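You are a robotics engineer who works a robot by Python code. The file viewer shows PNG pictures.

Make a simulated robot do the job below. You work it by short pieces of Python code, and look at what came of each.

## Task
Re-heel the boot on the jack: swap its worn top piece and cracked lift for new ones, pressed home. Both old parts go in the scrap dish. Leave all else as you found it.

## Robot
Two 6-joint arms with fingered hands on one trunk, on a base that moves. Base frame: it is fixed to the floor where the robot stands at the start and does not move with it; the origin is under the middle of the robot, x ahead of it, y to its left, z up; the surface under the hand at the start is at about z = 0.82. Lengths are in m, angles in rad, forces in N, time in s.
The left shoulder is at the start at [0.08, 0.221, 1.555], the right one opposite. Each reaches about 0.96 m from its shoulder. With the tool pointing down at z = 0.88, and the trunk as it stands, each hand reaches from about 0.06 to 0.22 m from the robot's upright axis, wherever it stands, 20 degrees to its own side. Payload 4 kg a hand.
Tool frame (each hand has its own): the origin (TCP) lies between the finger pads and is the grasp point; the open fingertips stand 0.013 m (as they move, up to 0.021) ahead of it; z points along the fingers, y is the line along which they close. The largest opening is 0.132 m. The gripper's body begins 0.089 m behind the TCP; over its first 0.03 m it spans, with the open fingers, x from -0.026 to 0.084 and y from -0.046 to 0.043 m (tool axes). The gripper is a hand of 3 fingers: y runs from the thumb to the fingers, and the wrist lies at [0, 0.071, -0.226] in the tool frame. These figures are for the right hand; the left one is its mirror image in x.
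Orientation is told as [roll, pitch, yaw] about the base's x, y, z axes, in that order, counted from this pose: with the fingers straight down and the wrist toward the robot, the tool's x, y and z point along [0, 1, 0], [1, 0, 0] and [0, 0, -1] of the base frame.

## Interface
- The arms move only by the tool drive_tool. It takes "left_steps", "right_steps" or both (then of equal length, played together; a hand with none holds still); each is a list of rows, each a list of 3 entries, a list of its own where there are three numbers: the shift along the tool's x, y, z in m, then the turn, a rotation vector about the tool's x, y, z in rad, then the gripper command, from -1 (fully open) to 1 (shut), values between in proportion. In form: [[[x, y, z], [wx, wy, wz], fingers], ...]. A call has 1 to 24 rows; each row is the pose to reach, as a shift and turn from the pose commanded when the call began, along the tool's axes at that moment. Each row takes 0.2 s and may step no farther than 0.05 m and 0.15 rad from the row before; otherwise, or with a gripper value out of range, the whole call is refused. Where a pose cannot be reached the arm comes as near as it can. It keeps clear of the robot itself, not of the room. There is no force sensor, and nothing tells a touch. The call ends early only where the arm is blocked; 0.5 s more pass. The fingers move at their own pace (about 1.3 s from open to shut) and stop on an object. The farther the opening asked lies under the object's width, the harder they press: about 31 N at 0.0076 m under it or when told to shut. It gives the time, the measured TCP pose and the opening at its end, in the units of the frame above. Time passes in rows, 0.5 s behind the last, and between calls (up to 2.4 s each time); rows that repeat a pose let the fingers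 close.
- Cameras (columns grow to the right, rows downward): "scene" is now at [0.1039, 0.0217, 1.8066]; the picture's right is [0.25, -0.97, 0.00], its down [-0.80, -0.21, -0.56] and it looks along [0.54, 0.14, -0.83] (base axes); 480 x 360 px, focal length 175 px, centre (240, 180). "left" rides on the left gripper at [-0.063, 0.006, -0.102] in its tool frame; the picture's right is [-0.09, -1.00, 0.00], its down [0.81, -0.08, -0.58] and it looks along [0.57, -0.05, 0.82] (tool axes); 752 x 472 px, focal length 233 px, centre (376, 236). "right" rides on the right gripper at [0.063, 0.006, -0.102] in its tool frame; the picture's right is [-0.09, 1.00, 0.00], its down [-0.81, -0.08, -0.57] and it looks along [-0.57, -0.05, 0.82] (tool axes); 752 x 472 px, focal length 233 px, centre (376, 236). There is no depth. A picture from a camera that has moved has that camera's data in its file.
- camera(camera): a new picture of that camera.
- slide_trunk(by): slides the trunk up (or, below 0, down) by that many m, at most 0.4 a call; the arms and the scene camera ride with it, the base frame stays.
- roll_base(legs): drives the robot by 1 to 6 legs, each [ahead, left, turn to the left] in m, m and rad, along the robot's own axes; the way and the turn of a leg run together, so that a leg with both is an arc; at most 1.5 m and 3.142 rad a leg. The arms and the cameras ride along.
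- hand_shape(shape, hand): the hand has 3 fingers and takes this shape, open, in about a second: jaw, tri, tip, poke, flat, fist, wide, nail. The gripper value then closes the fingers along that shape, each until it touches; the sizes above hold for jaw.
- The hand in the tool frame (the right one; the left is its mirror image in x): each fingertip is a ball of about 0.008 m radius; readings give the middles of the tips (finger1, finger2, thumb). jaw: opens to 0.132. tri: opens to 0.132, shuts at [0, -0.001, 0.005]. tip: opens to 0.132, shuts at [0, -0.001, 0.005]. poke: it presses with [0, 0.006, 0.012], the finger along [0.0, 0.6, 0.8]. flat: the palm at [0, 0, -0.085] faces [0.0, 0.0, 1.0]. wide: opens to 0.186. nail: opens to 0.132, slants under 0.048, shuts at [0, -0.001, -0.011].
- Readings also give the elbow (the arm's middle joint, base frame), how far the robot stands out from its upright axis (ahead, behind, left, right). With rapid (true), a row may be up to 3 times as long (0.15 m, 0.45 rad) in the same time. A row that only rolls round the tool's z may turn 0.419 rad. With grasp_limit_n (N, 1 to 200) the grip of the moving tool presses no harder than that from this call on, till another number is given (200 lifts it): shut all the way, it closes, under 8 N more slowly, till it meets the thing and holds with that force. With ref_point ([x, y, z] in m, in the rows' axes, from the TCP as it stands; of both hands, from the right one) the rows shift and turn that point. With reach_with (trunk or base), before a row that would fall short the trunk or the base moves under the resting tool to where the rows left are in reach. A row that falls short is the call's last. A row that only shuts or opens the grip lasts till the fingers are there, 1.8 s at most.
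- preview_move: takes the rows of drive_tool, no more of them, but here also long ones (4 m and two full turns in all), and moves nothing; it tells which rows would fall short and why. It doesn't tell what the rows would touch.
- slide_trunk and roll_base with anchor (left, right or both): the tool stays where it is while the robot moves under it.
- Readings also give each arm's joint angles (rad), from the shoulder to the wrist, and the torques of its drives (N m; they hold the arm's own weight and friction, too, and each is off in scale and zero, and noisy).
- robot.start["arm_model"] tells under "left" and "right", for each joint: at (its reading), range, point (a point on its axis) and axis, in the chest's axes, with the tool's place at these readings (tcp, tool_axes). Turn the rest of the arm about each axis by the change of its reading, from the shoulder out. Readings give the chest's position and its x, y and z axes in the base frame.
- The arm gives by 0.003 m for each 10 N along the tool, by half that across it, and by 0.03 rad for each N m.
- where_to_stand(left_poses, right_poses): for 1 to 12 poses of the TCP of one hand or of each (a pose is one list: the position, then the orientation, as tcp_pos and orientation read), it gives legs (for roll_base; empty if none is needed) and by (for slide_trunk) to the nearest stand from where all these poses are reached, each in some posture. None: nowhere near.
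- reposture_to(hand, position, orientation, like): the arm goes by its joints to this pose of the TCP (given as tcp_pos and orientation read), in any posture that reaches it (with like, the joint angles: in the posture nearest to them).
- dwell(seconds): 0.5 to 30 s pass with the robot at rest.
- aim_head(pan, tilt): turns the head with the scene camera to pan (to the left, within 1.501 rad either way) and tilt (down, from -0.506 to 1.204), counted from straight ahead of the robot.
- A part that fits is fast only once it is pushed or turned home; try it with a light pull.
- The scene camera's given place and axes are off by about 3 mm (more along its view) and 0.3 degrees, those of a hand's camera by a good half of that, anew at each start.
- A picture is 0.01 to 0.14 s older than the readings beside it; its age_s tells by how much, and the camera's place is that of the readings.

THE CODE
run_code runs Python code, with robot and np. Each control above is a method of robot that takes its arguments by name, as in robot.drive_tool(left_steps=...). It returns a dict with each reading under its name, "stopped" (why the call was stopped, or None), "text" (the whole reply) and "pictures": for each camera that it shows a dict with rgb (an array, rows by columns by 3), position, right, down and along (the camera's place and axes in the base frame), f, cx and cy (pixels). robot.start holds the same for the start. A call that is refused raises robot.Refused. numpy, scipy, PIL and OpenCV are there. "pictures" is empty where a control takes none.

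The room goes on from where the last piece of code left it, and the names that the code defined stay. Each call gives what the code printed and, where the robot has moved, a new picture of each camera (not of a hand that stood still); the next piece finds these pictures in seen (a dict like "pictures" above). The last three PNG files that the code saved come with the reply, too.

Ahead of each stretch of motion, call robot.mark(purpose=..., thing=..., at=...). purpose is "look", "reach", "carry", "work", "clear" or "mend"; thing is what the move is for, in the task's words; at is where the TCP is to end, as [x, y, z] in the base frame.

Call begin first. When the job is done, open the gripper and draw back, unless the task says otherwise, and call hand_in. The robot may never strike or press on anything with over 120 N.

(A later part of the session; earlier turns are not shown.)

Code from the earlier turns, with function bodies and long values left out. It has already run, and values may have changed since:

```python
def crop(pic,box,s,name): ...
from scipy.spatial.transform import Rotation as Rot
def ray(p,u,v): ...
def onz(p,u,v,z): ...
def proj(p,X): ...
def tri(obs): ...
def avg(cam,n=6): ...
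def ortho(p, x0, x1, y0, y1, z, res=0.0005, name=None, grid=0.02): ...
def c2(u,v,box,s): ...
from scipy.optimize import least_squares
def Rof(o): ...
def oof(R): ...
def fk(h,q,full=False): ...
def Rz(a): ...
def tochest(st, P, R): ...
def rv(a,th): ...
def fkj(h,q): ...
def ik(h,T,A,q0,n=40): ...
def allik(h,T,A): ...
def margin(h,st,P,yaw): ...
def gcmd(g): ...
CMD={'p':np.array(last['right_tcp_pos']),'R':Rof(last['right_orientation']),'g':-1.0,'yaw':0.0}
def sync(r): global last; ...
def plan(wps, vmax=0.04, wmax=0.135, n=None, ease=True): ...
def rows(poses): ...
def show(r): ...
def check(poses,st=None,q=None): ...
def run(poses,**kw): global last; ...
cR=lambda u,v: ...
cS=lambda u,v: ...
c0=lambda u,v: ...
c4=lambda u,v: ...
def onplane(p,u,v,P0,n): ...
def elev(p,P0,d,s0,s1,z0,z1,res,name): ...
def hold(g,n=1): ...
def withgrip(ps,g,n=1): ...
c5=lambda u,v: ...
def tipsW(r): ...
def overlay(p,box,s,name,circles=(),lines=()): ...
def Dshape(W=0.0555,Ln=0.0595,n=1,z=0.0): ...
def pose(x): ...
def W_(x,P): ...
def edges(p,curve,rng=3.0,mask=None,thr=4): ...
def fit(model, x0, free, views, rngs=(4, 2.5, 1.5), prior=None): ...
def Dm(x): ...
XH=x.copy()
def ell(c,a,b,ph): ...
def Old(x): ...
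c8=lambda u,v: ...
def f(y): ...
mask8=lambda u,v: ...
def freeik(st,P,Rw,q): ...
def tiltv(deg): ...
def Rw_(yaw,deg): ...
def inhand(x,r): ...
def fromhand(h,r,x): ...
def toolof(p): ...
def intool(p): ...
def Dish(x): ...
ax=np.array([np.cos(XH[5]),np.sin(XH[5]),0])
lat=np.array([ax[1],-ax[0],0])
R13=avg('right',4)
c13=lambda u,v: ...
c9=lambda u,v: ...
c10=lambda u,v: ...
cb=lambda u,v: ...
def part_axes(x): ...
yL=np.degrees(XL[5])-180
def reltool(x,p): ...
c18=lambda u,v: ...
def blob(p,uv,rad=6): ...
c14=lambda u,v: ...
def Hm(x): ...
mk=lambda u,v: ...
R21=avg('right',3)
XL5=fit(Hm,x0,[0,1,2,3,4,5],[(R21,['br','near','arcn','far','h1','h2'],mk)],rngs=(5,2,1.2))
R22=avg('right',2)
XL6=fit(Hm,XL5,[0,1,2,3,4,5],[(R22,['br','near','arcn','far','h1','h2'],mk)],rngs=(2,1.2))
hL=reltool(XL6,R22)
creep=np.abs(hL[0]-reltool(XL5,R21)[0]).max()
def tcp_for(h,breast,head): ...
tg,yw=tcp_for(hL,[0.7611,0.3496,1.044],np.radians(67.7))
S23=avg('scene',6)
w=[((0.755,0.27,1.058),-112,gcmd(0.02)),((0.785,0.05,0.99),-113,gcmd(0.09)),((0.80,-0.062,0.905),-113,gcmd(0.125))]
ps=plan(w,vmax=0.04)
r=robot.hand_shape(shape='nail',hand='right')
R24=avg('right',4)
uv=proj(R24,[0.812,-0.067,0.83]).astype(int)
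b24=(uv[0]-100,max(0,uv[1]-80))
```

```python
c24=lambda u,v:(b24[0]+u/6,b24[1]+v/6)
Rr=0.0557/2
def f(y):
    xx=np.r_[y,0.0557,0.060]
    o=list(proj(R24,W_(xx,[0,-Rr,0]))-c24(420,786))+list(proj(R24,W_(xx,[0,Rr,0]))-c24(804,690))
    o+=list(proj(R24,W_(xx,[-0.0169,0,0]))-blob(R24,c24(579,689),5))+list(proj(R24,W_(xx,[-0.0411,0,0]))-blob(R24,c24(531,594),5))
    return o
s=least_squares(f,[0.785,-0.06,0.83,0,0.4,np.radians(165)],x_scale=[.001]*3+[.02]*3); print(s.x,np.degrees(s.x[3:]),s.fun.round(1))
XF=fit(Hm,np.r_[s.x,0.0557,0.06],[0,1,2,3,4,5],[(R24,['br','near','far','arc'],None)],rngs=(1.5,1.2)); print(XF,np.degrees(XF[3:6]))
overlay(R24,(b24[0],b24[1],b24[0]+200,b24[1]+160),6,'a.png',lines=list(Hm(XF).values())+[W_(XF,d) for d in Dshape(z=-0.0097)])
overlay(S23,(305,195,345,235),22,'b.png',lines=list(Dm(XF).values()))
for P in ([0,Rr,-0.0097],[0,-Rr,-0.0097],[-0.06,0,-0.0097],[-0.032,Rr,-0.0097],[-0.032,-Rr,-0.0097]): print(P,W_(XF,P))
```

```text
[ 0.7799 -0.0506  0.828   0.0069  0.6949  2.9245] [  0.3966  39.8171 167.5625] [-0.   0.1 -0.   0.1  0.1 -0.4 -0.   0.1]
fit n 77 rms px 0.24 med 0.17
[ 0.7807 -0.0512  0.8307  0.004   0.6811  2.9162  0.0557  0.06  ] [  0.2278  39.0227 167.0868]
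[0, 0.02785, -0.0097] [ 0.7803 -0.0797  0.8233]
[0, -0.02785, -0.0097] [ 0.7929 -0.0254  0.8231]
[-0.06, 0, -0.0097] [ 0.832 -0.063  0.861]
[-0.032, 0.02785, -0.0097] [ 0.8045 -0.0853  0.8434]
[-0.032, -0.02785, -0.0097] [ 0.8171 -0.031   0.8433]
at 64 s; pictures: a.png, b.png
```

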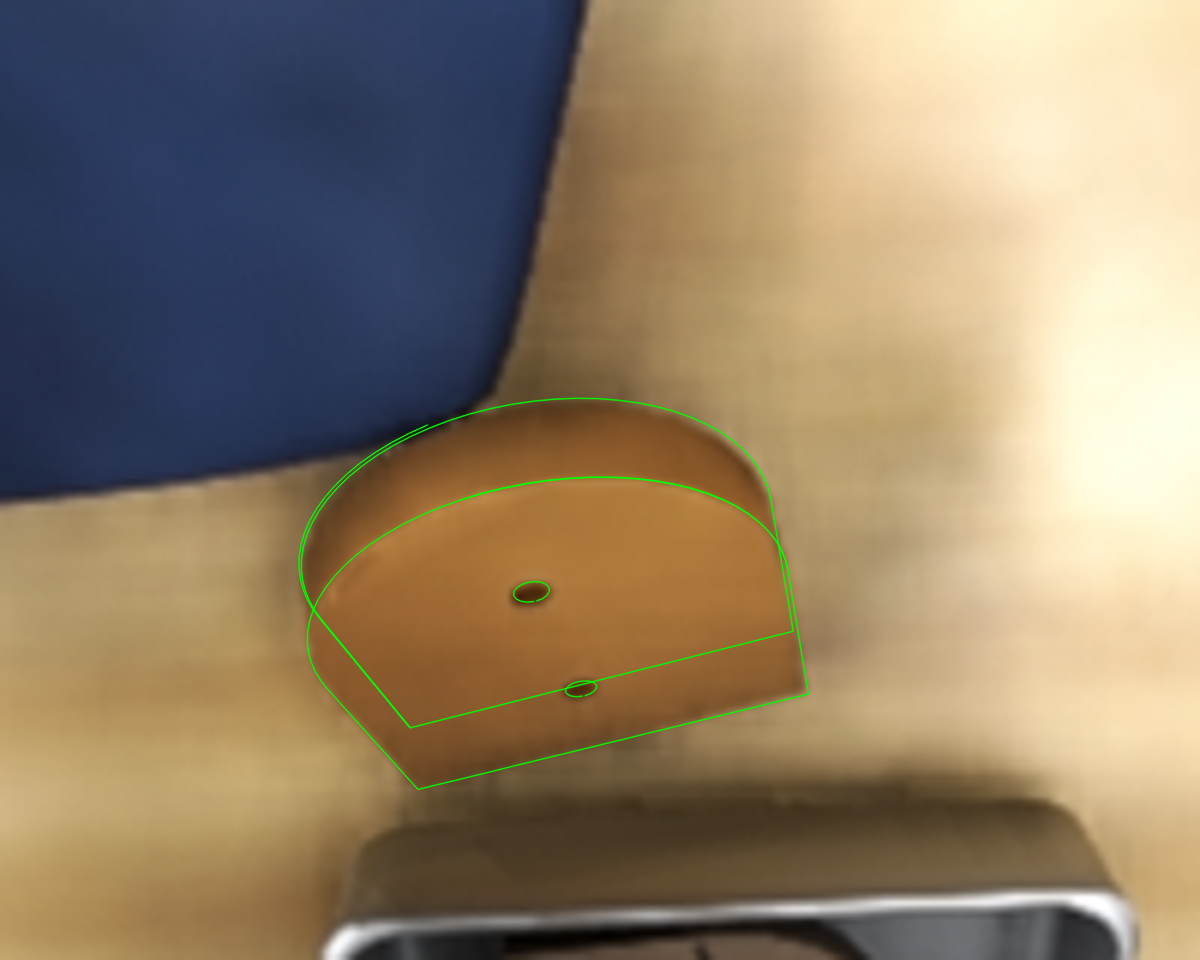

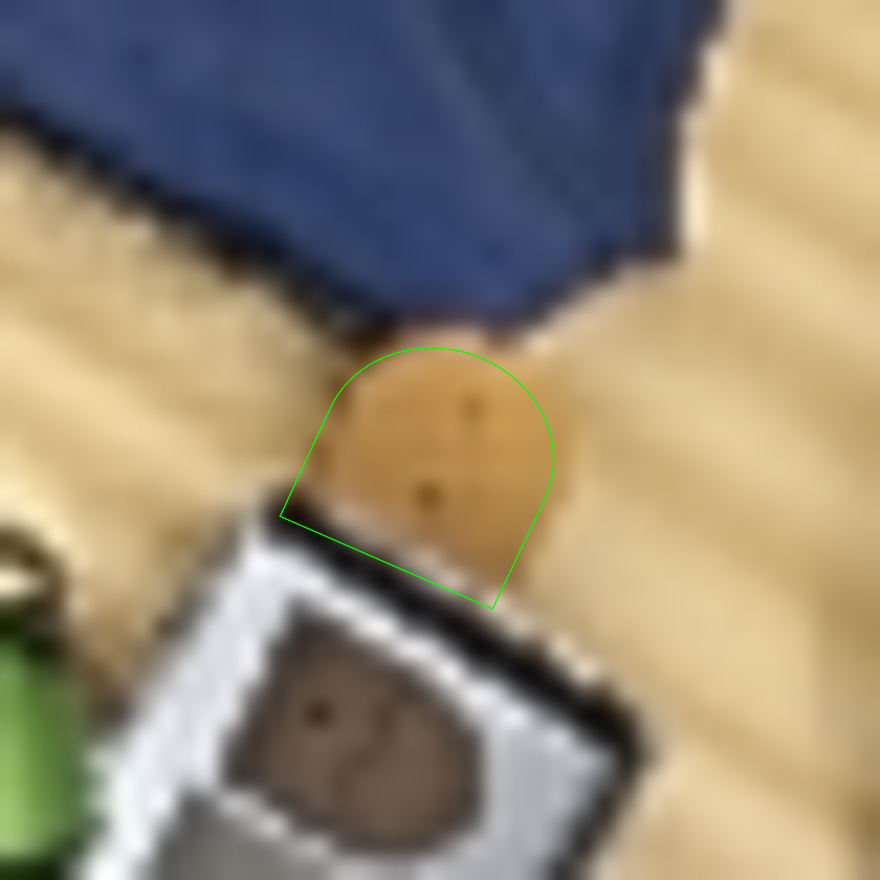

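```python
tF,RF=pose(XF)
# dish far rim and shirt edge from this picture
rimA=onz(R24,*c24(400,915),0.848); rimB=onz(R24,*c24(1060,892),0.848); print('rim',rimA,rimB,'in part frame',(rimA-tF)@RF,(rimB-tF)@RF)
for z in (0.84,0.855):
    print('shirt',z,[((onz(R24,*c24(*uv),z)-tF)@RF).round(3) for uv in ((0,500),(200,478),(380,447),(495,395),(540,230))])
Rg=np.c_[-RF[:,0],RF[:,1],-RF[:,2]]; print(np.linalg.det(Rg),np.degrees(oof(Rg)))
gp=W_(XF,[-0.024,0,-0.0052]); tg=gp-0.0046*Rg[:,2]; print(tg)
yg=np.degrees(XF[5])+90-360; aF=np.array([np.cos(XF[5]),np.sin(XF[5]),0]); tv=np.cross([0,0,1],aF)*XF[4]; print(yg,tv,np.abs(Rot.from_rotvec(tv).as_matrix()@Rof([0,0,np.radians(yg)])-Rg).max())
sv=dict(CMD)
pre=tg-0.042*Rg[:,2]+[0,0,0.004]
psA=plan([(pre,yg,gcmd(0.074),tuple(tv[:2]))],vmax=0.02)
print(check(psA).round(2)[[0,-1]])
CMD.update(p=tg,R=Rg,yaw=np.radians(yg))
w=[(tg-0.03*Rg[:,2]+[0,0,0.02],yg,1,tuple(tv[:2])),((0.73,0.02,0.90),-60,1,tuple(tv[:2]*0.4)),((0.70,0.10,0.89),0,1,(0,-0.1)),((0.69,0.15,0.92),70,1),((0.715,0.21,1.04),130,1),((0.752,0.327,1.055),157.7,1)]
psB=plan(w,vmax=0.03); print(len(psB)); print(check(psB,q=np.r_[check(psA)[-1][:2],0,check(psA)[-1][2:6]]).round(2)[::2])
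CMD.update(sv)
```

```text
rim [ 0.7787 -0.0184  0.848 ] [ 0.7404 -0.0978  0.848 ] in part frame [-0.0037 -0.0315  0.0193] [0.0115 0.0546 0.0313]
shirt 0.84 [array([-0.047, -0.06 , -0.026]), array([-0.044, -0.036, -0.024]), array([-0.043, -0.014, -0.023]), array([-0.044,  0.   , -0.024]), array([-0.055,  0.01 , -0.033])]
shirt 0.855 [array([-0.059, -0.052, -0.016]), array([-0.056, -0.031, -0.014]), array([-0.054, -0.011, -0.013]), array([-0.056,  0.002, -0.014]), array([-0.066,  0.011, -0.022])]
1.0000000000000004 [  39.0229   -0.177  -103.0566]
[ 0.7992 -0.0554  0.8454]
-102.91319222848944 [-0.1522 -0.6639  0.    ] 0.00387381545619922
[[ 0.4   0.47  0.88  0.72 -1.38  1.4   0.  ]
 [ 0.45  0.07  1.23  0.98 -1.08  0.69  0.  ]]
47
[[ 0.44  0.18  1.01  1.04 -1.01  0.59  0.  ]
 [ 0.45  0.08  1.25  0.97 -1.09  0.72  0.  ]
 [ 0.43  0.06  1.33  0.85 -1.2   0.79  0.  ]
 [ 0.37  0.09  1.37  0.69 -1.4   0.85  0.  ]
 [ 0.3   0.15  1.34  0.56 -1.62  0.82  0.  ]
 [ 0.24  0.19  1.3   0.47 -1.76  0.73  0.  ]
 [ 0.18  0.22  1.27  0.39 -1.86  0.61  0.  ]
 [ 0.12  0.24  1.23  0.3  -1.93  0.47  0.  ]
 [ 0.06  0.26  1.2   0.2  -1.98  0.32  0.  ]
 [-0.    0.27  1.17  0.1  -2.01  0.15  0.  ]
 [-0.06  0.29  1.14 -0.02 -2.01 -0.02  0.01]
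 [-0.11  0.29  1.13 -0.14 -2.01 -0.2   0.01]
 [-0.16  0.29  1.14 -0.26 -2.01 -0.39  0.01]
 [-0.2   0.28  1.17 -0.38 -2.01 -0.59  0.01]
 [-0.24  0.26  1.22 -0.48 -2.   -0.78  0.  ]
 [-0.29  0.23  1.28 -0.56 -1.95 -0.97  0.  ]
 [-0.33  0.2   1.36 -0.63 -1.89 -1.16  0.  ]
 [-0.36  0.17  1.48 -0.69 -1.84 -1.38  0.  ]
 [-0.38  0.16  1.59 -0.71 -1.79 -1.6   0.  ]
 [-0.41  0.16  1.68 -0.71 -1.73 -1.8   0.  ]
 [-0.43  0.17  1.73 -0.68 -1.66 -1.97  0.  ]
 [-0.47  0.2   1.71 -0.63 -1.59 -2.09  0.  ]
 [-0.54  0.27  1.63 -0.59 -1.51 -2.18  0.  ]
 [-0.58  0.33  1.55 -0.56 -1.46 -2.23  0.  ]]
at 64 s; pictures: none, as the robot has not moved
```

```python
robot.mark(purpose='mend',thing='new lift',at=list(map(float,tg)))
psA=plan([(pre,yg,gcmd(0.070),tuple(tv[:2]))],vmax=0.02)
r=run(psA)
R25=avg('right',4)
XF2=fit(Hm,XF,[0,1,2,3,4,5],[(R25,['br','near','arcn','far','h1','h2'],None)],rngs=(6,3,1.5,1.2)); print(XF2,np.degrees(XF2[3:6]),reltool(XF2,R25))
overlay(R25,(256,110,516,300),4.5,'a.png',circles=[(t,0.008) for t in tipsW(r)],lines=list(Hm(XF2).values()))
```

```text
t 66.4 stop None tcp [0.7713, -0.0487, 0.8797] ori [  38.9     0.17 -103.08] gap 0.0705
  err mm [-2.2  0.7 -2.3] tips [[0.0123, 0.0434, 0.0049], [-0.0125, 0.0425, 0.0036], [0.0001, -0.0432, 0.0032]]
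  q [0.452, 0.063, 0.0, 1.239, 0.988, -1.082, 0.693] tq [-0.29, 10.65, 2.74, 5.84, 0.63, 0.34, -0.23] chest [0.1961, 0.3029, 1.5553]
{"right joints allow a turn about the tool's z of": [1.396, -4.363]}
fit n 88 rms px 0.27 med 0.2
[ 0.7782 -0.0511  0.8297 -0.0076  0.6802  2.9276  0.0557  0.06  ] [ -0.4378  38.9699 167.7377] (array([-0.0282,  0.0004,  0.0442]), array([[-1.    ,  0.012 , -0.0032],
       [ 0.012 ,  0.9997,  0.015 ],
       [ 0.0034,  0.015 , -0.9999]]))
at 66 s; pictures: scene, right, a.png
```

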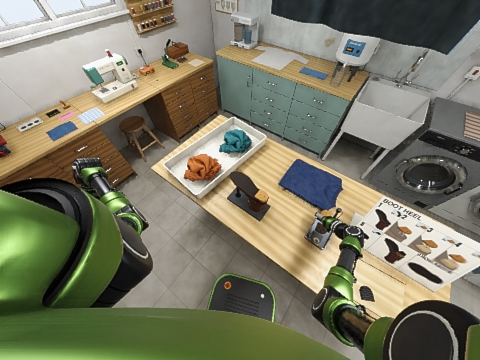

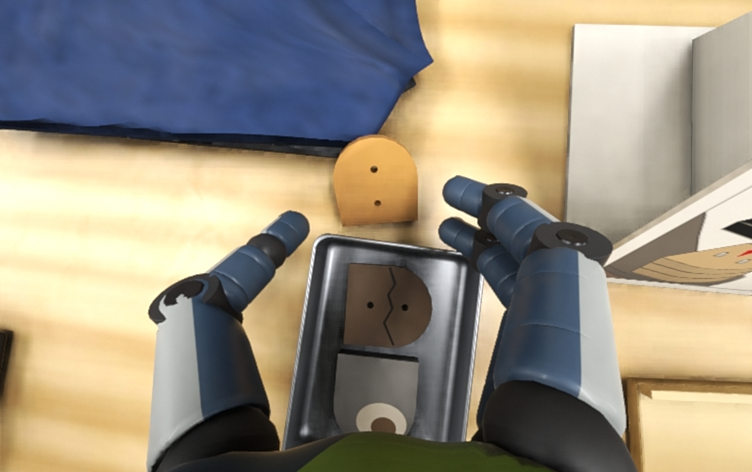

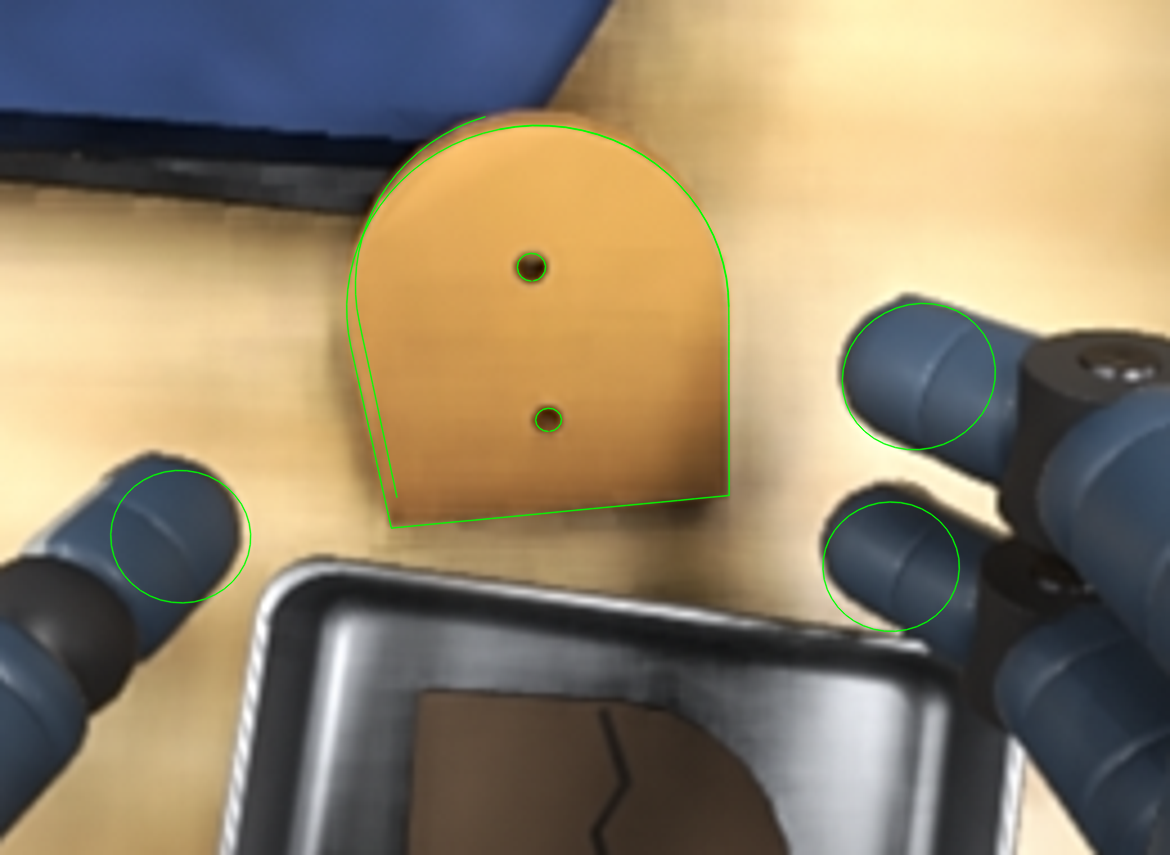

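```python
r=robot.hand_shape(shape='jaw',hand='right'); last=r; CMD['g']=-1.0
Rt=toolof(R25)[1]
tg=CMD['p']+Rt@np.array([-0.004,0.0008,0.0446])
ps=plan([(CMD['p']+Rt@np.array([-0.002,0.0004,0.012]),yg+0.5,gcmd(0.085),tuple(tv[:2])),(tg,yg+0.6,gcmd(0.070),tuple(tv[:2]))],vmax=0.009)
r=run(ps)
R26=avg('right',3)
mk2=lambda u,v: True
XF3=fit(Hm,XF2,[0,1,2,3,4,5],[(R26,['br','near','arcn','far','h1','h2'],None)],rngs=(6,3,1.5,1.2)); print(XF3,np.degrees(XF3[3:6]),reltool(XF3,R26))
overlay(R26,(256,110,516,300),4.5,'a.png',circles=[(t,0.008) for t in tipsW(r)],lines=list(Hm(XF3).values()))
```

```text
t 69.4 stop None tcp [0.7957, -0.0541, 0.8425] ori [  39.08   -0.4  -102.39] gap 0.0692
  err mm [-1.8  1.6 -2.2] tips [[0.0122, 0.0429, 0.0048], [-0.0126, 0.0419, 0.0042], [0.0, -0.0447, 0.0035]]
  q [0.438, 0.197, 0.0, 0.948, 1.061, -0.993, 0.534] tq [-0.34, 13.29, 2.87, 5.5, 0.49, 0.13, -0.14] chest [0.196, 0.3029, 1.5553]
{"right joints allow a turn about the tool's z of": [1.396, -4.538]}
fit n 84 rms px 0.4 med 0.21
[ 0.7782 -0.0506  0.8295  0.0187  0.6642  2.9171  0.0557  0.06  ] [  1.0728  38.0531 167.1402] (array([-0.0237, -0.0004, -0.0018]), array([[-0.9998, -0.0095,  0.0157],
       [-0.0098,  0.9998, -0.0171],
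       [-0.0156, -0.0172, -0.9997]]))
at 69 s; pictures: scene, right, a.png
```

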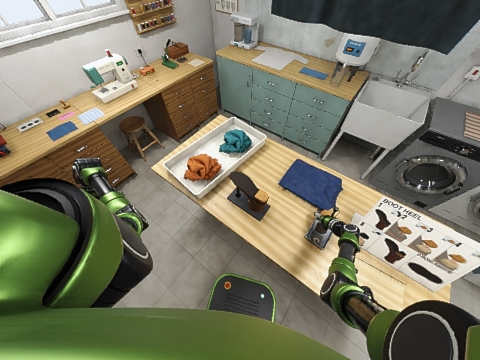

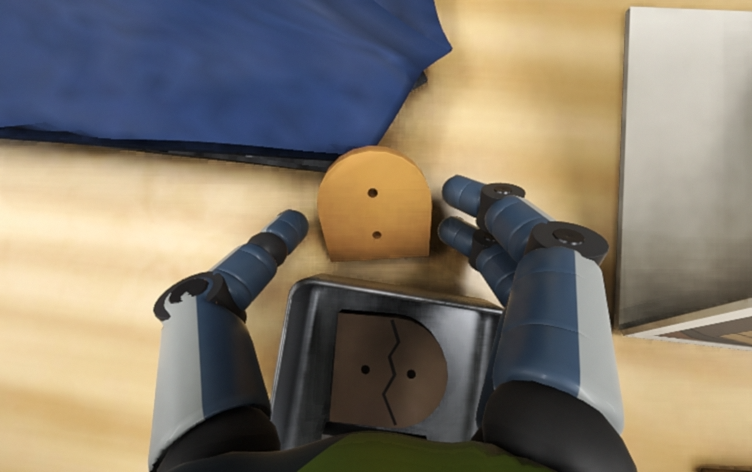

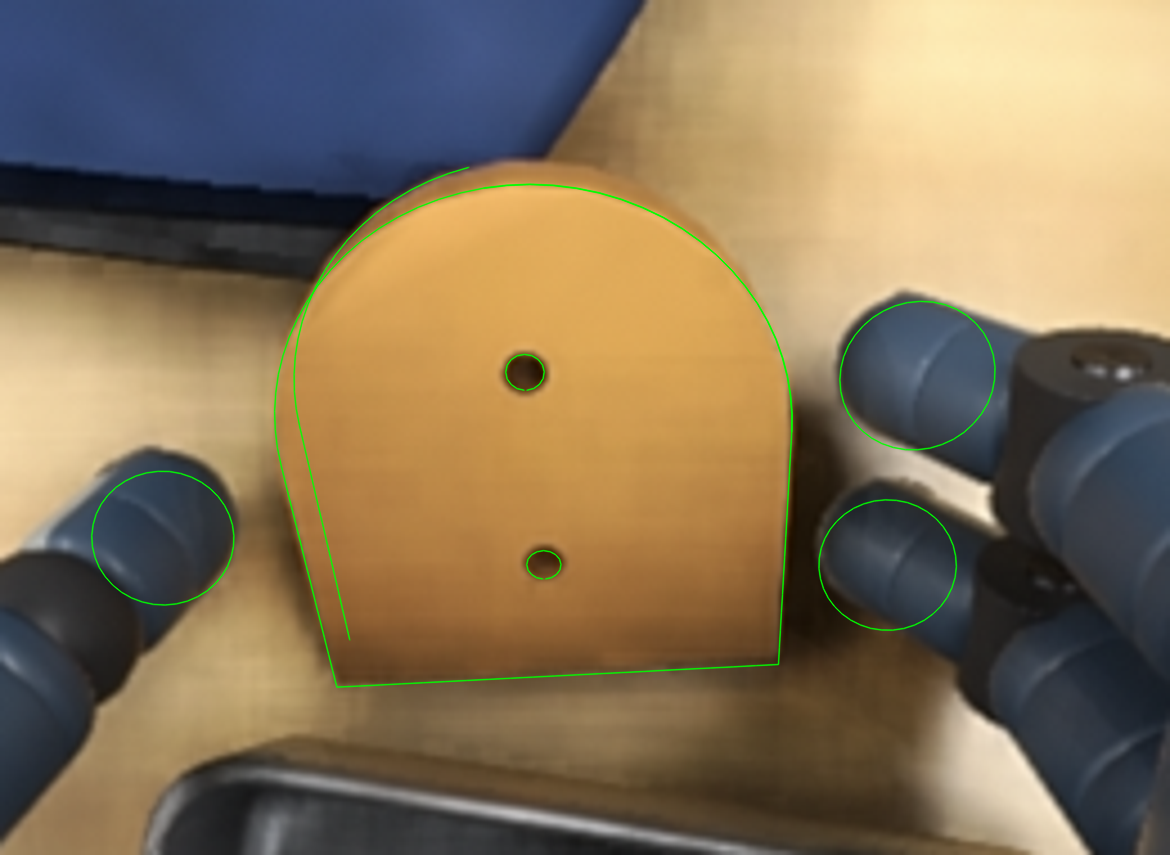

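```python
r=run(hold(1.0),grasp_limit_n=7)
robot.mark(purpose='carry',thing='new lift',at=[0.752,0.327,1.05])
ps=plan([(CMD['p']-0.022*Rg[:,2]+[0,0,0.022],yg+0.6,1.0,tuple(tv[:2]))],vmax=0.012)
r=run(ps)
R27=avg('right',3)
def fromtool(h,p,x):
    t_,R_=toolof(p); y=np.array(x,float); y[:3]=t_+R_@h[0]; y[3:6]=Rot.from_matrix(R_@h[1]).as_euler('xyz'); return y
mkS=lambda u,v: not ((u>428 and 170<v<255) or (u<330 and 205<v<248))
XF4=fit(Hm,fromtool(reltool(XF3,R26),R27,XF3),[0,1,2,3,4,5],[(R27,['br','near','arc','far','h1','h2'],mkS)],rngs=(4,2,1.2)); hF=reltool(XF4,R27); print(hF)
overlay(R27,(256,110,516,300),4.5,'a.png',circles=[(t,0.008) for t in tipsW(r)],lines=list(Hm(XF4).values()))
```

```text
t 70.8 stop None tcp [0.7958, -0.0541, 0.8425] ori [  39.02   -0.52 -102.44] gap 0.0511
  err mm [-1.7  1.6 -2.2] tips [[0.0124, 0.0341, 0.0046], [-0.0117, 0.0341, 0.005], [0.0001, -0.0341, 0.0042]]
  q [0.438, 0.197, 0.0, 0.948, 1.061, -0.993, 0.536] tq [-0.42, 12.69, 3.17, 5.57, 0.58, 0.28, -0.22] chest [0.1961, 0.3028, 1.5553]
{"right joints allow a turn about the tool's z of": [1.396, -4.538]}
t 72.3 stop None tcp [0.7822, -0.0517, 0.8815] ori [  39.02   -0.52 -102.44] gap 0.0511
  err mm [-1.8  0.8 -2.3] tips [[0.0124, 0.0341, 0.0046], [-0.0117, 0.0341, 0.005], [0.0001, -0.0341, 0.0042]]
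  q [0.447, 0.094, 0.0, 1.206, 0.983, -1.08, 0.684] tq [0.15, 12.2, 2.67, 6.05, 0.65, 0.3, -0.22] chest [0.196, 0.3029, 1.5553]
{"right joints allow a turn about the tool's z of": [1.396, -4.363]}
fit n 84 rms px 0.37 med 0.28
(array([-0.0242, -0.0013, -0.0018]), array([[-0.9999, -0.0129, -0.0002],
       [-0.0129,  0.9999,  0.0118],
       [ 0.    ,  0.0118, -0.9999]]))
at 72 s; pictures: scene, right, a.png
```

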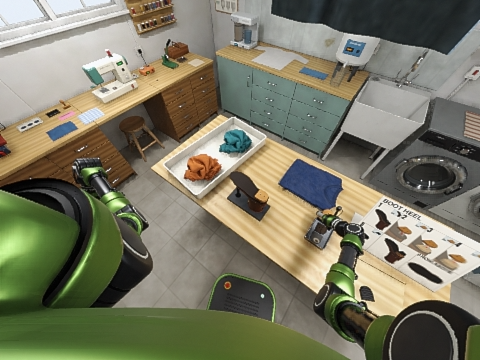

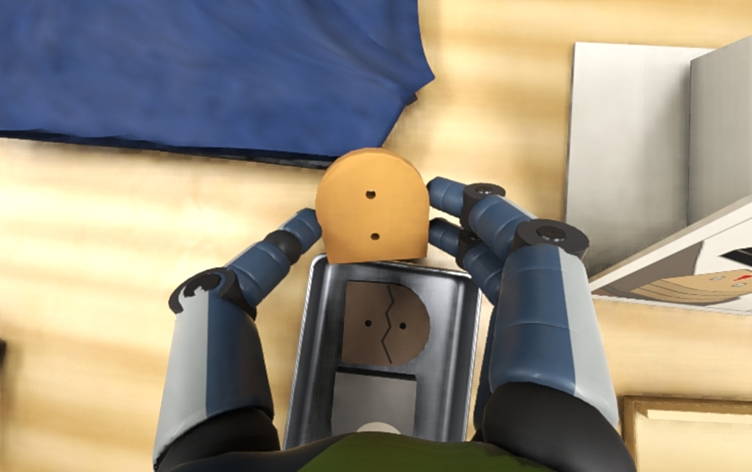

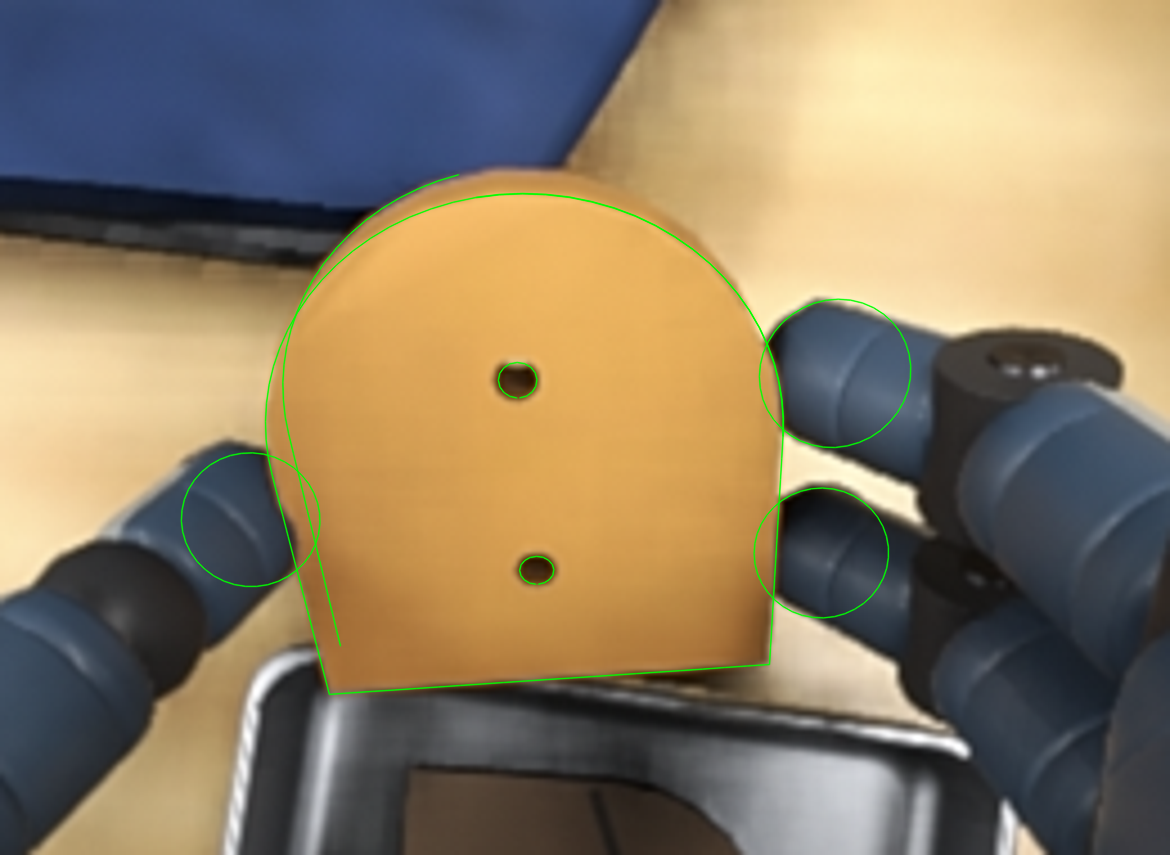

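```python
def tcp_for(h,breast,head,near):
    yaw=head-np.arctan2(h[1][0,0],h[1][1,0])
    yaw=(yaw-np.radians(near)+np.pi)%(2*np.pi)-np.pi+np.radians(near)
    return np.array(breast)-Rof([0,0,yaw])@h[0],np.degrees(yaw)
tgH,ywH=tcp_for(hF,[0.7611,0.3496,1.046],np.radians(67.7),158); print(tgH,ywH)
sv=dict(CMD)
wA=[((0.745,0.02,0.895),-55,1.0,(-0.05,-0.45)),((0.715,0.09,0.89),5,1.0,(0,-0.25)),((0.705,0.13,0.895),60,1.0,(0,-0.10))]
psA=plan(wA,vmax=0.03,wmax=0.14); cA=check(psA); print(len(psA)); print(cA.round(2)[::2])
print(robot.preview_move(right_steps=rows(psA[:24]))['text'])
CMD.update(p=psA[-1][0],R=psA[-1][1],yaw=psA[-1][3])
wB=[((0.708,0.195,1.0),110,1.0),(tgH+[-0.02,-0.055,0.014],ywH-12,1.0),(tgH,ywH,1.0)]
psB=plan(wB,vmax=0.03,wmax=0.14); print(len(psB)); print(np.c_[check(psB,q=np.r_[cA[-1][:2],0,cA[-1][2:6]]),[p[0] for p in psB]].round(3))
CMD.update(sv)
```

```text
[0.751  0.3276 1.0442] 158.44101297406178
23
[[ 0.44  0.1   1.22  0.94 -1.11  0.7   0.  ]
 [ 0.39  0.1   1.29  0.77 -1.28  0.71  0.  ]
 [ 0.33  0.11  1.33  0.63 -1.45  0.66  0.  ]
 [ 0.26  0.13  1.34  0.5  -1.6   0.57  0.  ]
 [ 0.19  0.15  1.33  0.37 -1.72  0.45  0.  ]
 [ 0.12  0.17  1.31  0.24 -1.81  0.3   0.  ]
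 [ 0.04  0.2   1.28  0.1  -1.88  0.14  0.  ]
 [-0.03  0.22  1.25 -0.04 -1.92 -0.05  0.  ]
 [-0.1   0.23  1.23 -0.19 -1.94 -0.25  0.  ]
 [-0.16  0.24  1.22 -0.33 -1.93 -0.46  0.  ]
 [-0.21  0.23  1.22 -0.46 -1.89 -0.68  0.  ]
 [-0.24  0.23  1.23 -0.53 -1.85 -0.82  0.  ]]
every row is in reach
right fingertips at the last pose, as now bent (base frame): [[0.71, 0.166, 0.889], [0.731, 0.154, 0.891], [0.686, 0.101, 0.887]]
15
[[-0.25   0.224  1.25  -0.546 -1.858 -0.867  0.     0.705  0.132  0.901]
 [-0.273  0.216  1.307 -0.593 -1.866 -0.992  0.     0.705  0.139  0.917]
 [-0.299  0.208  1.365 -0.636 -1.865 -1.126  0.     0.705  0.147  0.934]
 [-0.325  0.201  1.42  -0.669 -1.855 -1.256  0.     0.706  0.157  0.95 ]
 [-0.352  0.195  1.472 -0.693 -1.836 -1.382  0.     0.706  0.167  0.966]
 [-0.378  0.19   1.523 -0.708 -1.811 -1.502  0.     0.707  0.179  0.981]
 [-0.404  0.184  1.572 -0.714 -1.78  -1.615  0.     0.708  0.191  0.995]
 [-0.43   0.18   1.62  -0.712 -1.744 -1.726  0.     0.709  0.203  1.009]
 [-0.454  0.184  1.661 -0.701 -1.706 -1.843  0.     0.712  0.217  1.026]
 [-0.476  0.197  1.69  -0.679 -1.667 -1.956  0.     0.717  0.233  1.041]
 [-0.498  0.215  1.7   -0.65  -1.625 -2.057  0.     0.723  0.25   1.053]
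 [-0.521  0.237  1.686 -0.618 -1.576 -2.136  0.     0.73   0.27   1.058]
 [-0.547  0.267  1.638 -0.59  -1.518 -2.188  0.     0.738  0.293  1.056]
 [-0.574  0.305  1.561 -0.568 -1.454 -2.215  0.     0.747  0.318  1.048]
 [-0.584  0.321  1.527 -0.562 -1.428 -2.222  0.     0.751  0.328  1.044]]
at 72 s; pictures: scene
```

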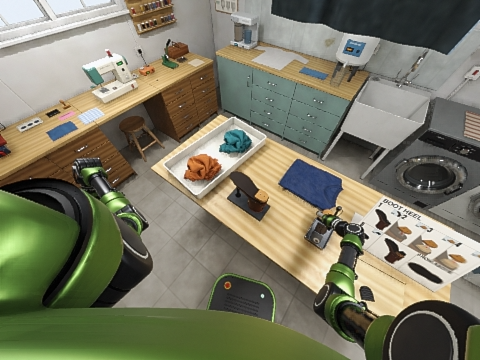

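```python
robot.mark(purpose='carry',thing='new lift',at=list(map(float,tgH)))
r=run(psA)
R28=avg('right',2)
XF5=fit(Hm,fromtool(hF,R28,XF4),[0,1,2,3,4,5],[(R28,['br','near','arc','far','h1','h2'],mkS)],rngs=(3,2,1.2)); hF2=reltool(XF5,R28); print(hF2)
if r['right_finger_gap']>0.048 and np.abs(hF2[0]-hF[0]).max()<0.0012:
    r=run(plan(wB,vmax=0.03,wmax=0.14))
    R29=avg('right',4); print(toolof(R29)[0],np.degrees(oof(toolof(R29)[1])))
    XF6=fit(Hm,fromtool(hF2,R29,XF4),[0,1,2,3,4,5],[(R29,['br','near','arc','far','h1','h2'],mkS)],rngs=(3,2,1.2)); print(reltool(XF6,R29)); print(XF6,np.degrees(XF6[3:6]))
    X2=XH.copy(); X2[2]=1.009
    overlay(R29,(276,100,476,280),6,'a.png',lines=list(Dm(XF6).values())+list(Dm(X2).values()))
    crop(R29,(276,100,476,280),6,'b.png')
```

```text
t 77.5 stop None tcp [0.7033, 0.1302, 0.8936] ori [-4.87 -2.92 60.1 ] gap 0.0511
  err mm [-1.7  0.2 -1.4] tips [[0.0124, 0.0341, 0.0046], [-0.0117, 0.0341, 0.005], [0.0001, -0.0341, 0.0042]]
  q [-0.246, 0.218, 0.0, 1.244, -0.524, -1.857, -0.822] tq [-0.24, 12.83, 2.28, 6.2, -0.34, 0.03, -0.13] chest [0.1964, 0.3035, 1.554]
{"right joints allow a turn about the tool's z of": [0.524, -2.094]}
fit n 86 rms px 0.3 med 0.2
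(array([-0.0243, -0.0013, -0.0013]), array([[-0.9998, -0.0098, -0.0077],
       [-0.0099,  0.9998,  0.0064],
       [ 0.0076,  0.0066, -0.9999]]))
t 80.9 stop None tcp [0.7494, 0.3266, 1.0432] ori [  0.06   0.06 158.42] gap 0.0511
  err mm [-1.6 -1.  -1. ] tips [[0.0124, 0.0341, 0.0046], [-0.0117, 0.0341, 0.005], [0.0001, -0.0341, 0.0042]]
  q [-0.588, 0.307, 0.0, 1.552, -0.562, -1.431, -2.222] tq [-0.64, 15.83, 1.87, 6.42, -0.44, 0.54, -0.07] chest [0.1962, 0.3045, 1.5546]
{"right joints allow a turn about the tool's z of": [1.047, -0.698]}
[0.7511 0.3274 1.0439] [ -0.1165   0.0889 158.2895]
fit n 91 rms px 0.34 med 0.2
(array([-0.0244, -0.0012, -0.0016]), array([[-0.9999, -0.0047,  0.013 ],
       [-0.0047,  1.    ,  0.0001],
       [-0.0129,  0.    , -1.    ]]))
[ 0.7612  0.3497  1.0456 -0.0016 -0.015   1.1872  0.0557  0.06  ] [-0.0902 -0.8593 68.0215]
at 81 s; pictures: scene, right, a.png, b.png
```

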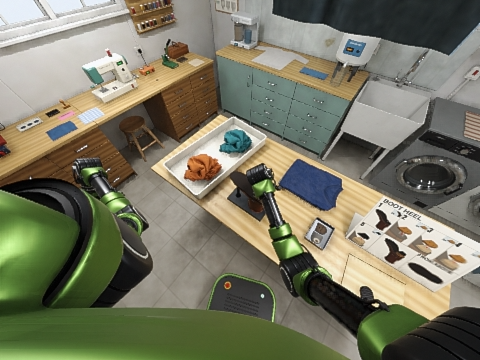

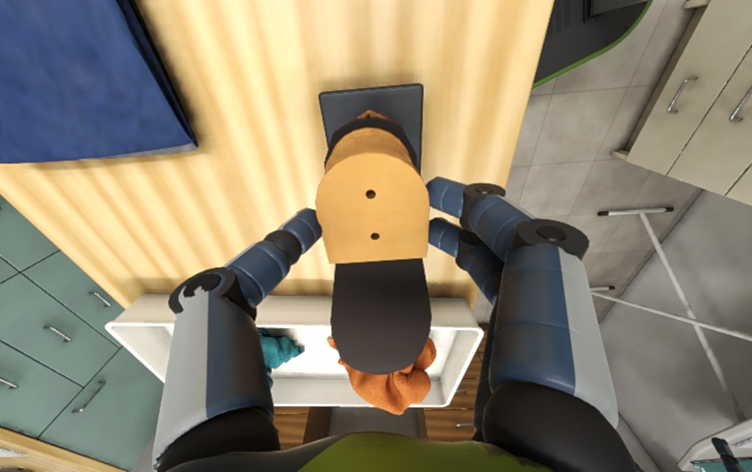

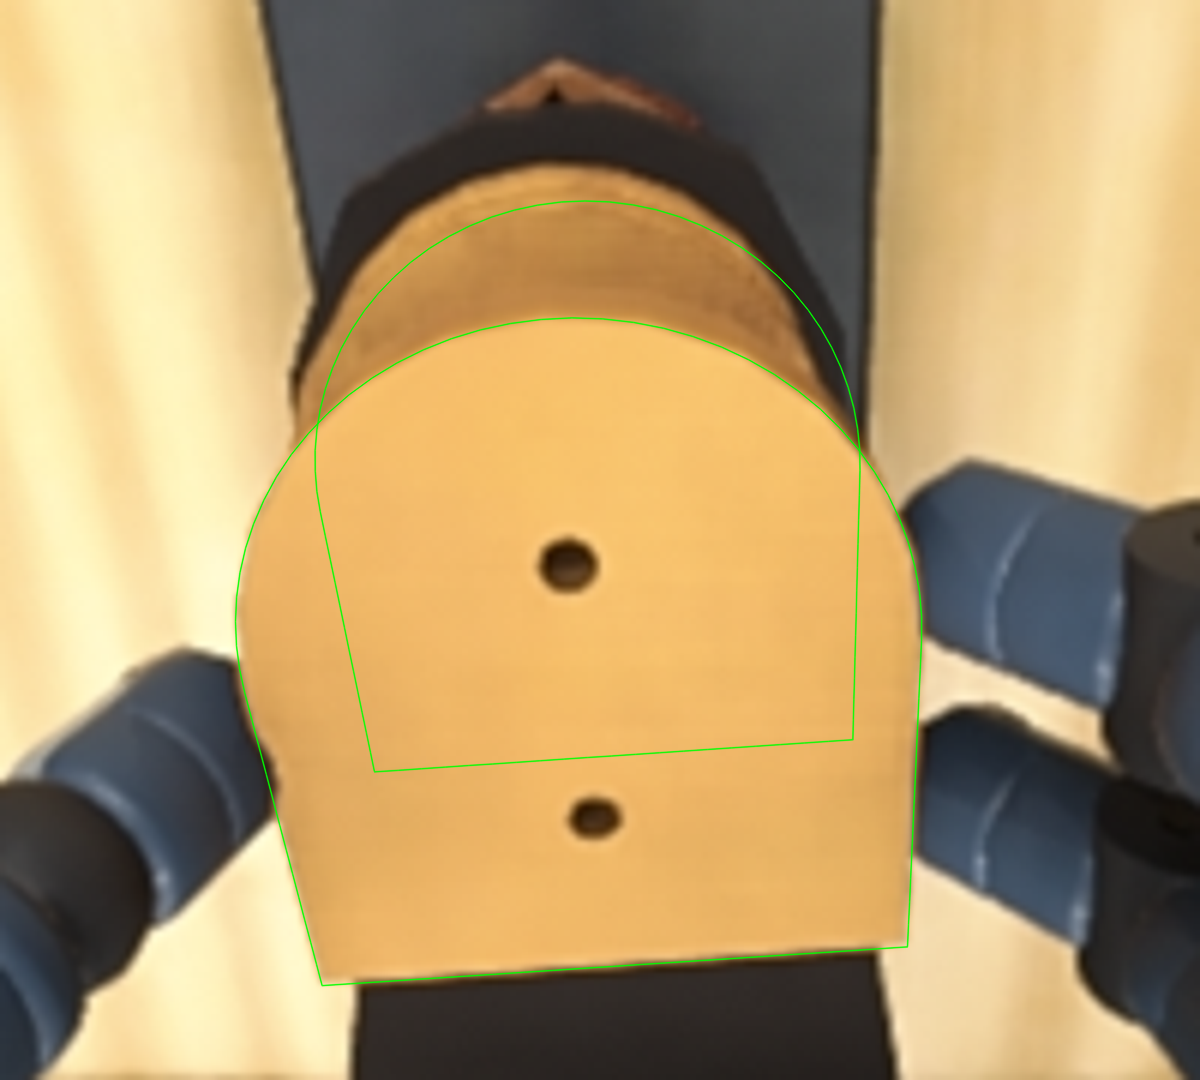

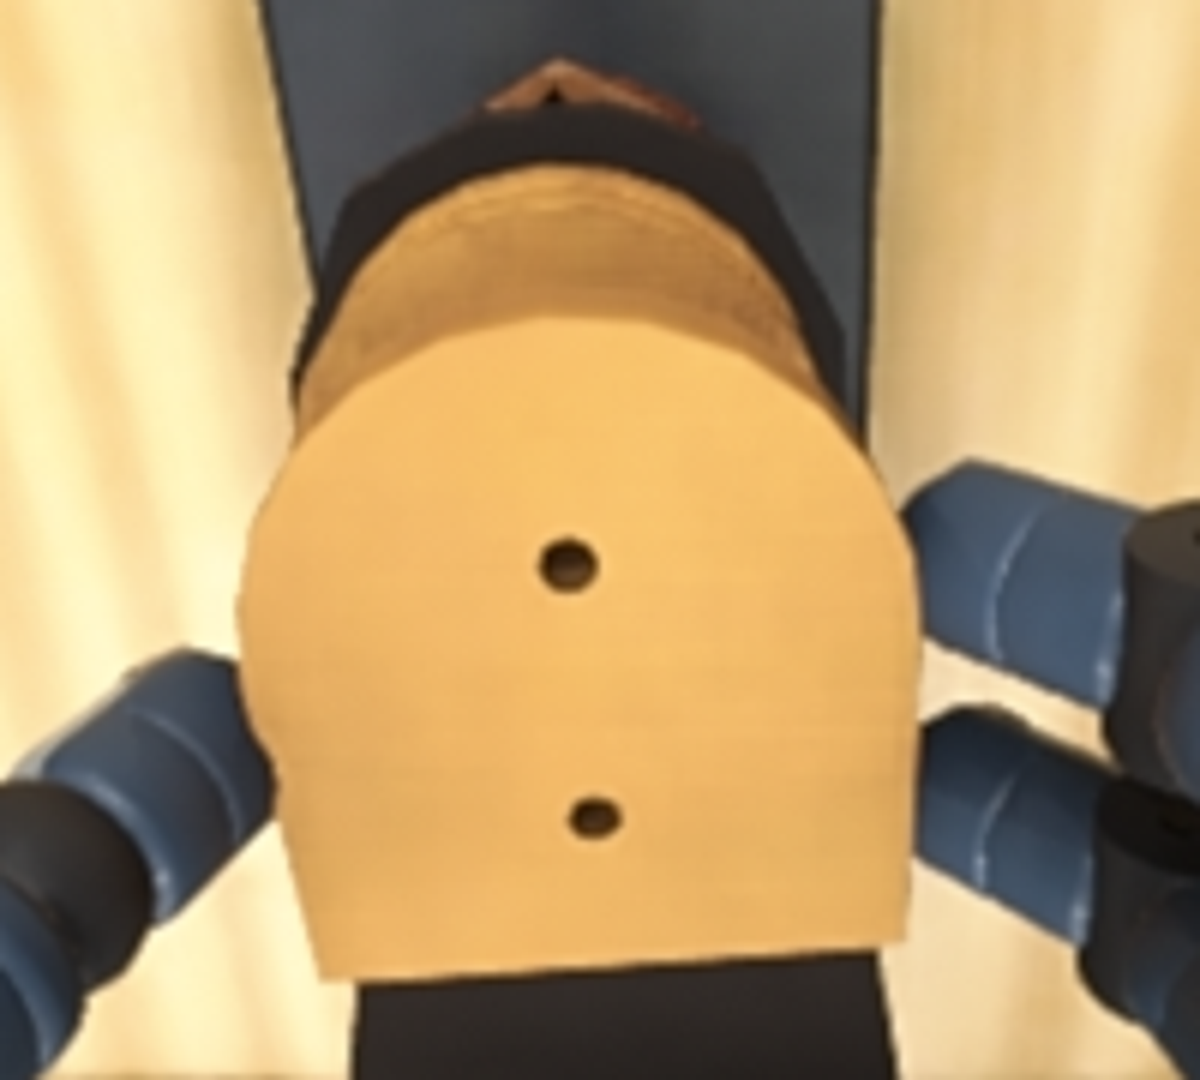

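```python
def silh(p,x,zb):
    # outline of the rear of a prism (top at x[2], bottom zb lower), as seen from p
    T=W_(x,Dshape(x[6],x[7])[2]); B=W_(x,Dshape(x[6],x[7],z=-zb)[2])
    c=W_(x,[-(x[7]-x[6]/2),0,0]); n=(T-c); vis=((np.array(p['position'])-T)*n).sum(1)>0
    return np.where(vis[:,None],B,T),vis
X2=XH.copy(); X2[2]=1.009; X2[6:]=[0.0557,0.060]
mkH=lambda u,v: v<166
for zb in (0.0195,):
  for z in (1.008,1.009,1.010):
    X2[2]=z
    Xs=fit(lambda x:{'s':silh(R29,x,zb)[0]},X2-np.r_[-0.0028*lat[:2],0,0,0,0,0,0],[0,1],[(R29,['s'],mkH)],rngs=(3,1.5,1))
    cS_=W_(Xs,[-0.032,0,0]); cL=W_(XF6,[-0.032,0,-0.0097]); d=cS_-cL; print(z,'heel - lift: along',(d@ax).round(4),'lat',(d@lat).round(4))
X2[2]=1.009
Xs=fit(lambda x:{'s':silh(R29,x,0.0195)[0]},Xs*[1,1,0,1,1,1,1,1]+[0,0,1.009,0,0,0,0,0],[0,1],[(R29,['s'],mkH)],rngs=(1.5,1))
overlay(R29,(306,110,446,200),8,'a.png',lines=[silh(R29,Xs,0.0195)[0],Dm(Xs)['arc']])
# heading from the jack plate's long edges
for pic,(a,b) in ((R29,((319.5,94),(328,150))),(R29,((422.5,85),(420.5,170))),(R13,((201,102),(407,78)))):
    A=onz(pic,*a,0.833);B=onz(pic,*b,0.833); print(np.degrees(np.arctan2(*(B-A)[1::-1]))%180)
```

```text
fit n 31 rms px 0.27 med 0.11
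1.008 heel - lift: along -0.0001 lat 0.0022
fit n 31 rms px 0.24 med 0.11
1.009 heel - lift: along -0.0003 lat 0.0022
fit n 30 rms px 0.19 med 0.11
1.01 heel - lift: along -0.0004 lat 0.0021
fit n 31 rms px 0.24 med 0.11
65.14038969550609
67.93934624754418
67.38185510786965
at 81 s; pictures: a.png
```

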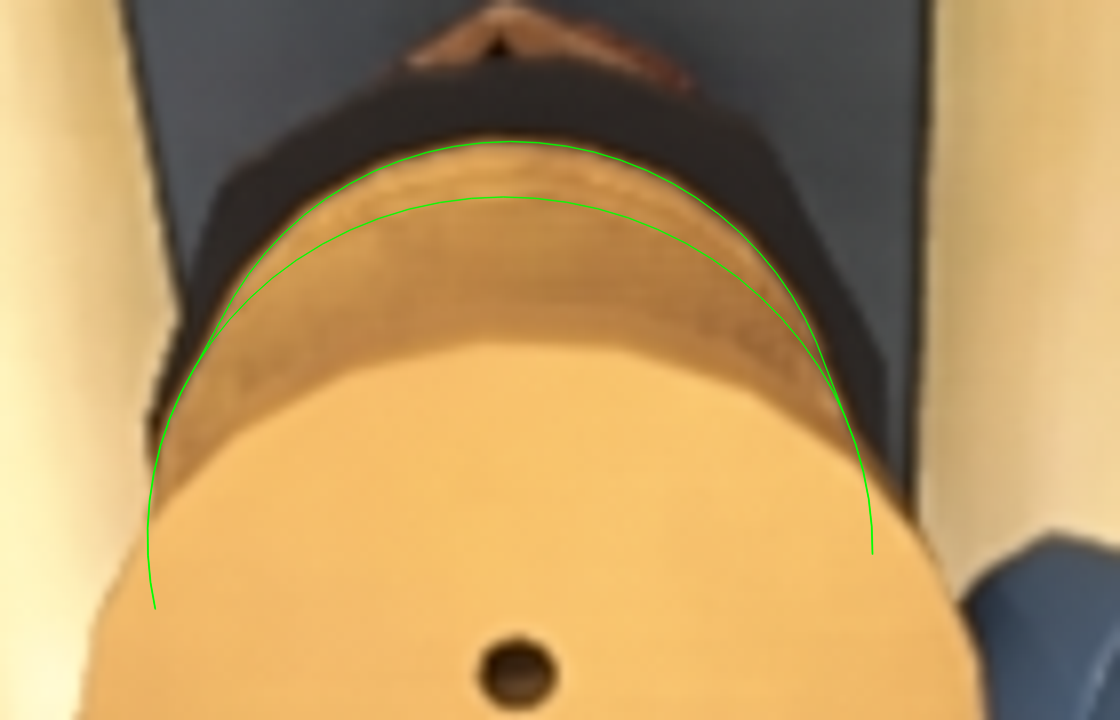

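```python
def measure(pic,hprev,ztop,zb,tag):
    x=fit(Hm,fromtool(hprev,pic,XF4),[0,1,2,3,4,5],[(pic,['br','near','arc','far','h1','h2'],mkS)],rngs=(2,1.2))
    x0=x.copy(); x0[2]=ztop; x0[3:5]=0; x0[5]=np.radians(67.7)
    top=proj(pic,Dm(x)['arc']); 
    def mk(u,v):
        k=np.argmin(np.abs(top[:,0]-u)); return v<top[k,1]-5 and v<175
    xs=fit(lambda y:{'s':silh(pic,y,zb)[0]},x0,[0,1],[(pic,['s'],mk)],rngs=(2.5,1.5,1))
    d=W_(xs,[-0.032,0,0])-W_(x,[-0.032,0,-0.0097])
    print(tag,'top z',W_(x,[-0.03,0,0])[2].round(4),'rpy',np.degrees(x[3:6]).round(2),'heel-lift along %.4f lat %.4f'%(d@ax,d@lat),'in hand',reltool(x,pic)[0])
    overlay(pic,(286,110,466,280),6,'a.png',lines=[silh(pic,xs,zb)[0]]+list(Dm(x).values()))
    return x,xs,d
robot.mark(purpose='carry',thing='new lift',at=list(map(float,CMD['p']+lat*0.0022+[0,0,-0.027])))
d=lat*0.0022-ax*0.0003
r=run([(CMD['p']+d*k+[0,0,z],CMD['R'].copy(),1.0,CMD['yaw']) for k,z in ((0.7,-0.003),(1,-0.007),(1,-0.009))])
R30=avg('right',4); hF3=reltool(XF6,R29)
x30,xs30,d30=measure(R30,hF3,1.009,0.0195,'R30')
```

```text
t 82.0 stop None tcp [0.7507, 0.3267, 1.034] ori [ -0.06   0.17 158.42] gap 0.0511
  err mm [-2.2  0.3 -1.2] tips [[0.0124, 0.0341, 0.0046], [-0.0117, 0.0341, 0.005], [0.0001, -0.0341, 0.0042]]
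  q [-0.586, 0.307, 0.0, 1.525, -0.564, -1.407, -2.208] tq [0.27, 16.49, 2.25, 6.12, -0.48, 0.66, -0.04] chest [0.1961, 0.3042, 1.5547]
{"right joints allow a turn about the tool's z of": [1.047, -0.698]}
fit n 91 rms px 0.32 med 0.2
fit n 30 rms px 0.2 med 0.11
R30 top z 1.0366 rpy [-0.1  -0.69 68.07] heel-lift along -0.0012 lat 0.0004 in hand [-0.0244 -0.0012 -0.0016]
at 82 s; pictures: scene, right, a.png
```

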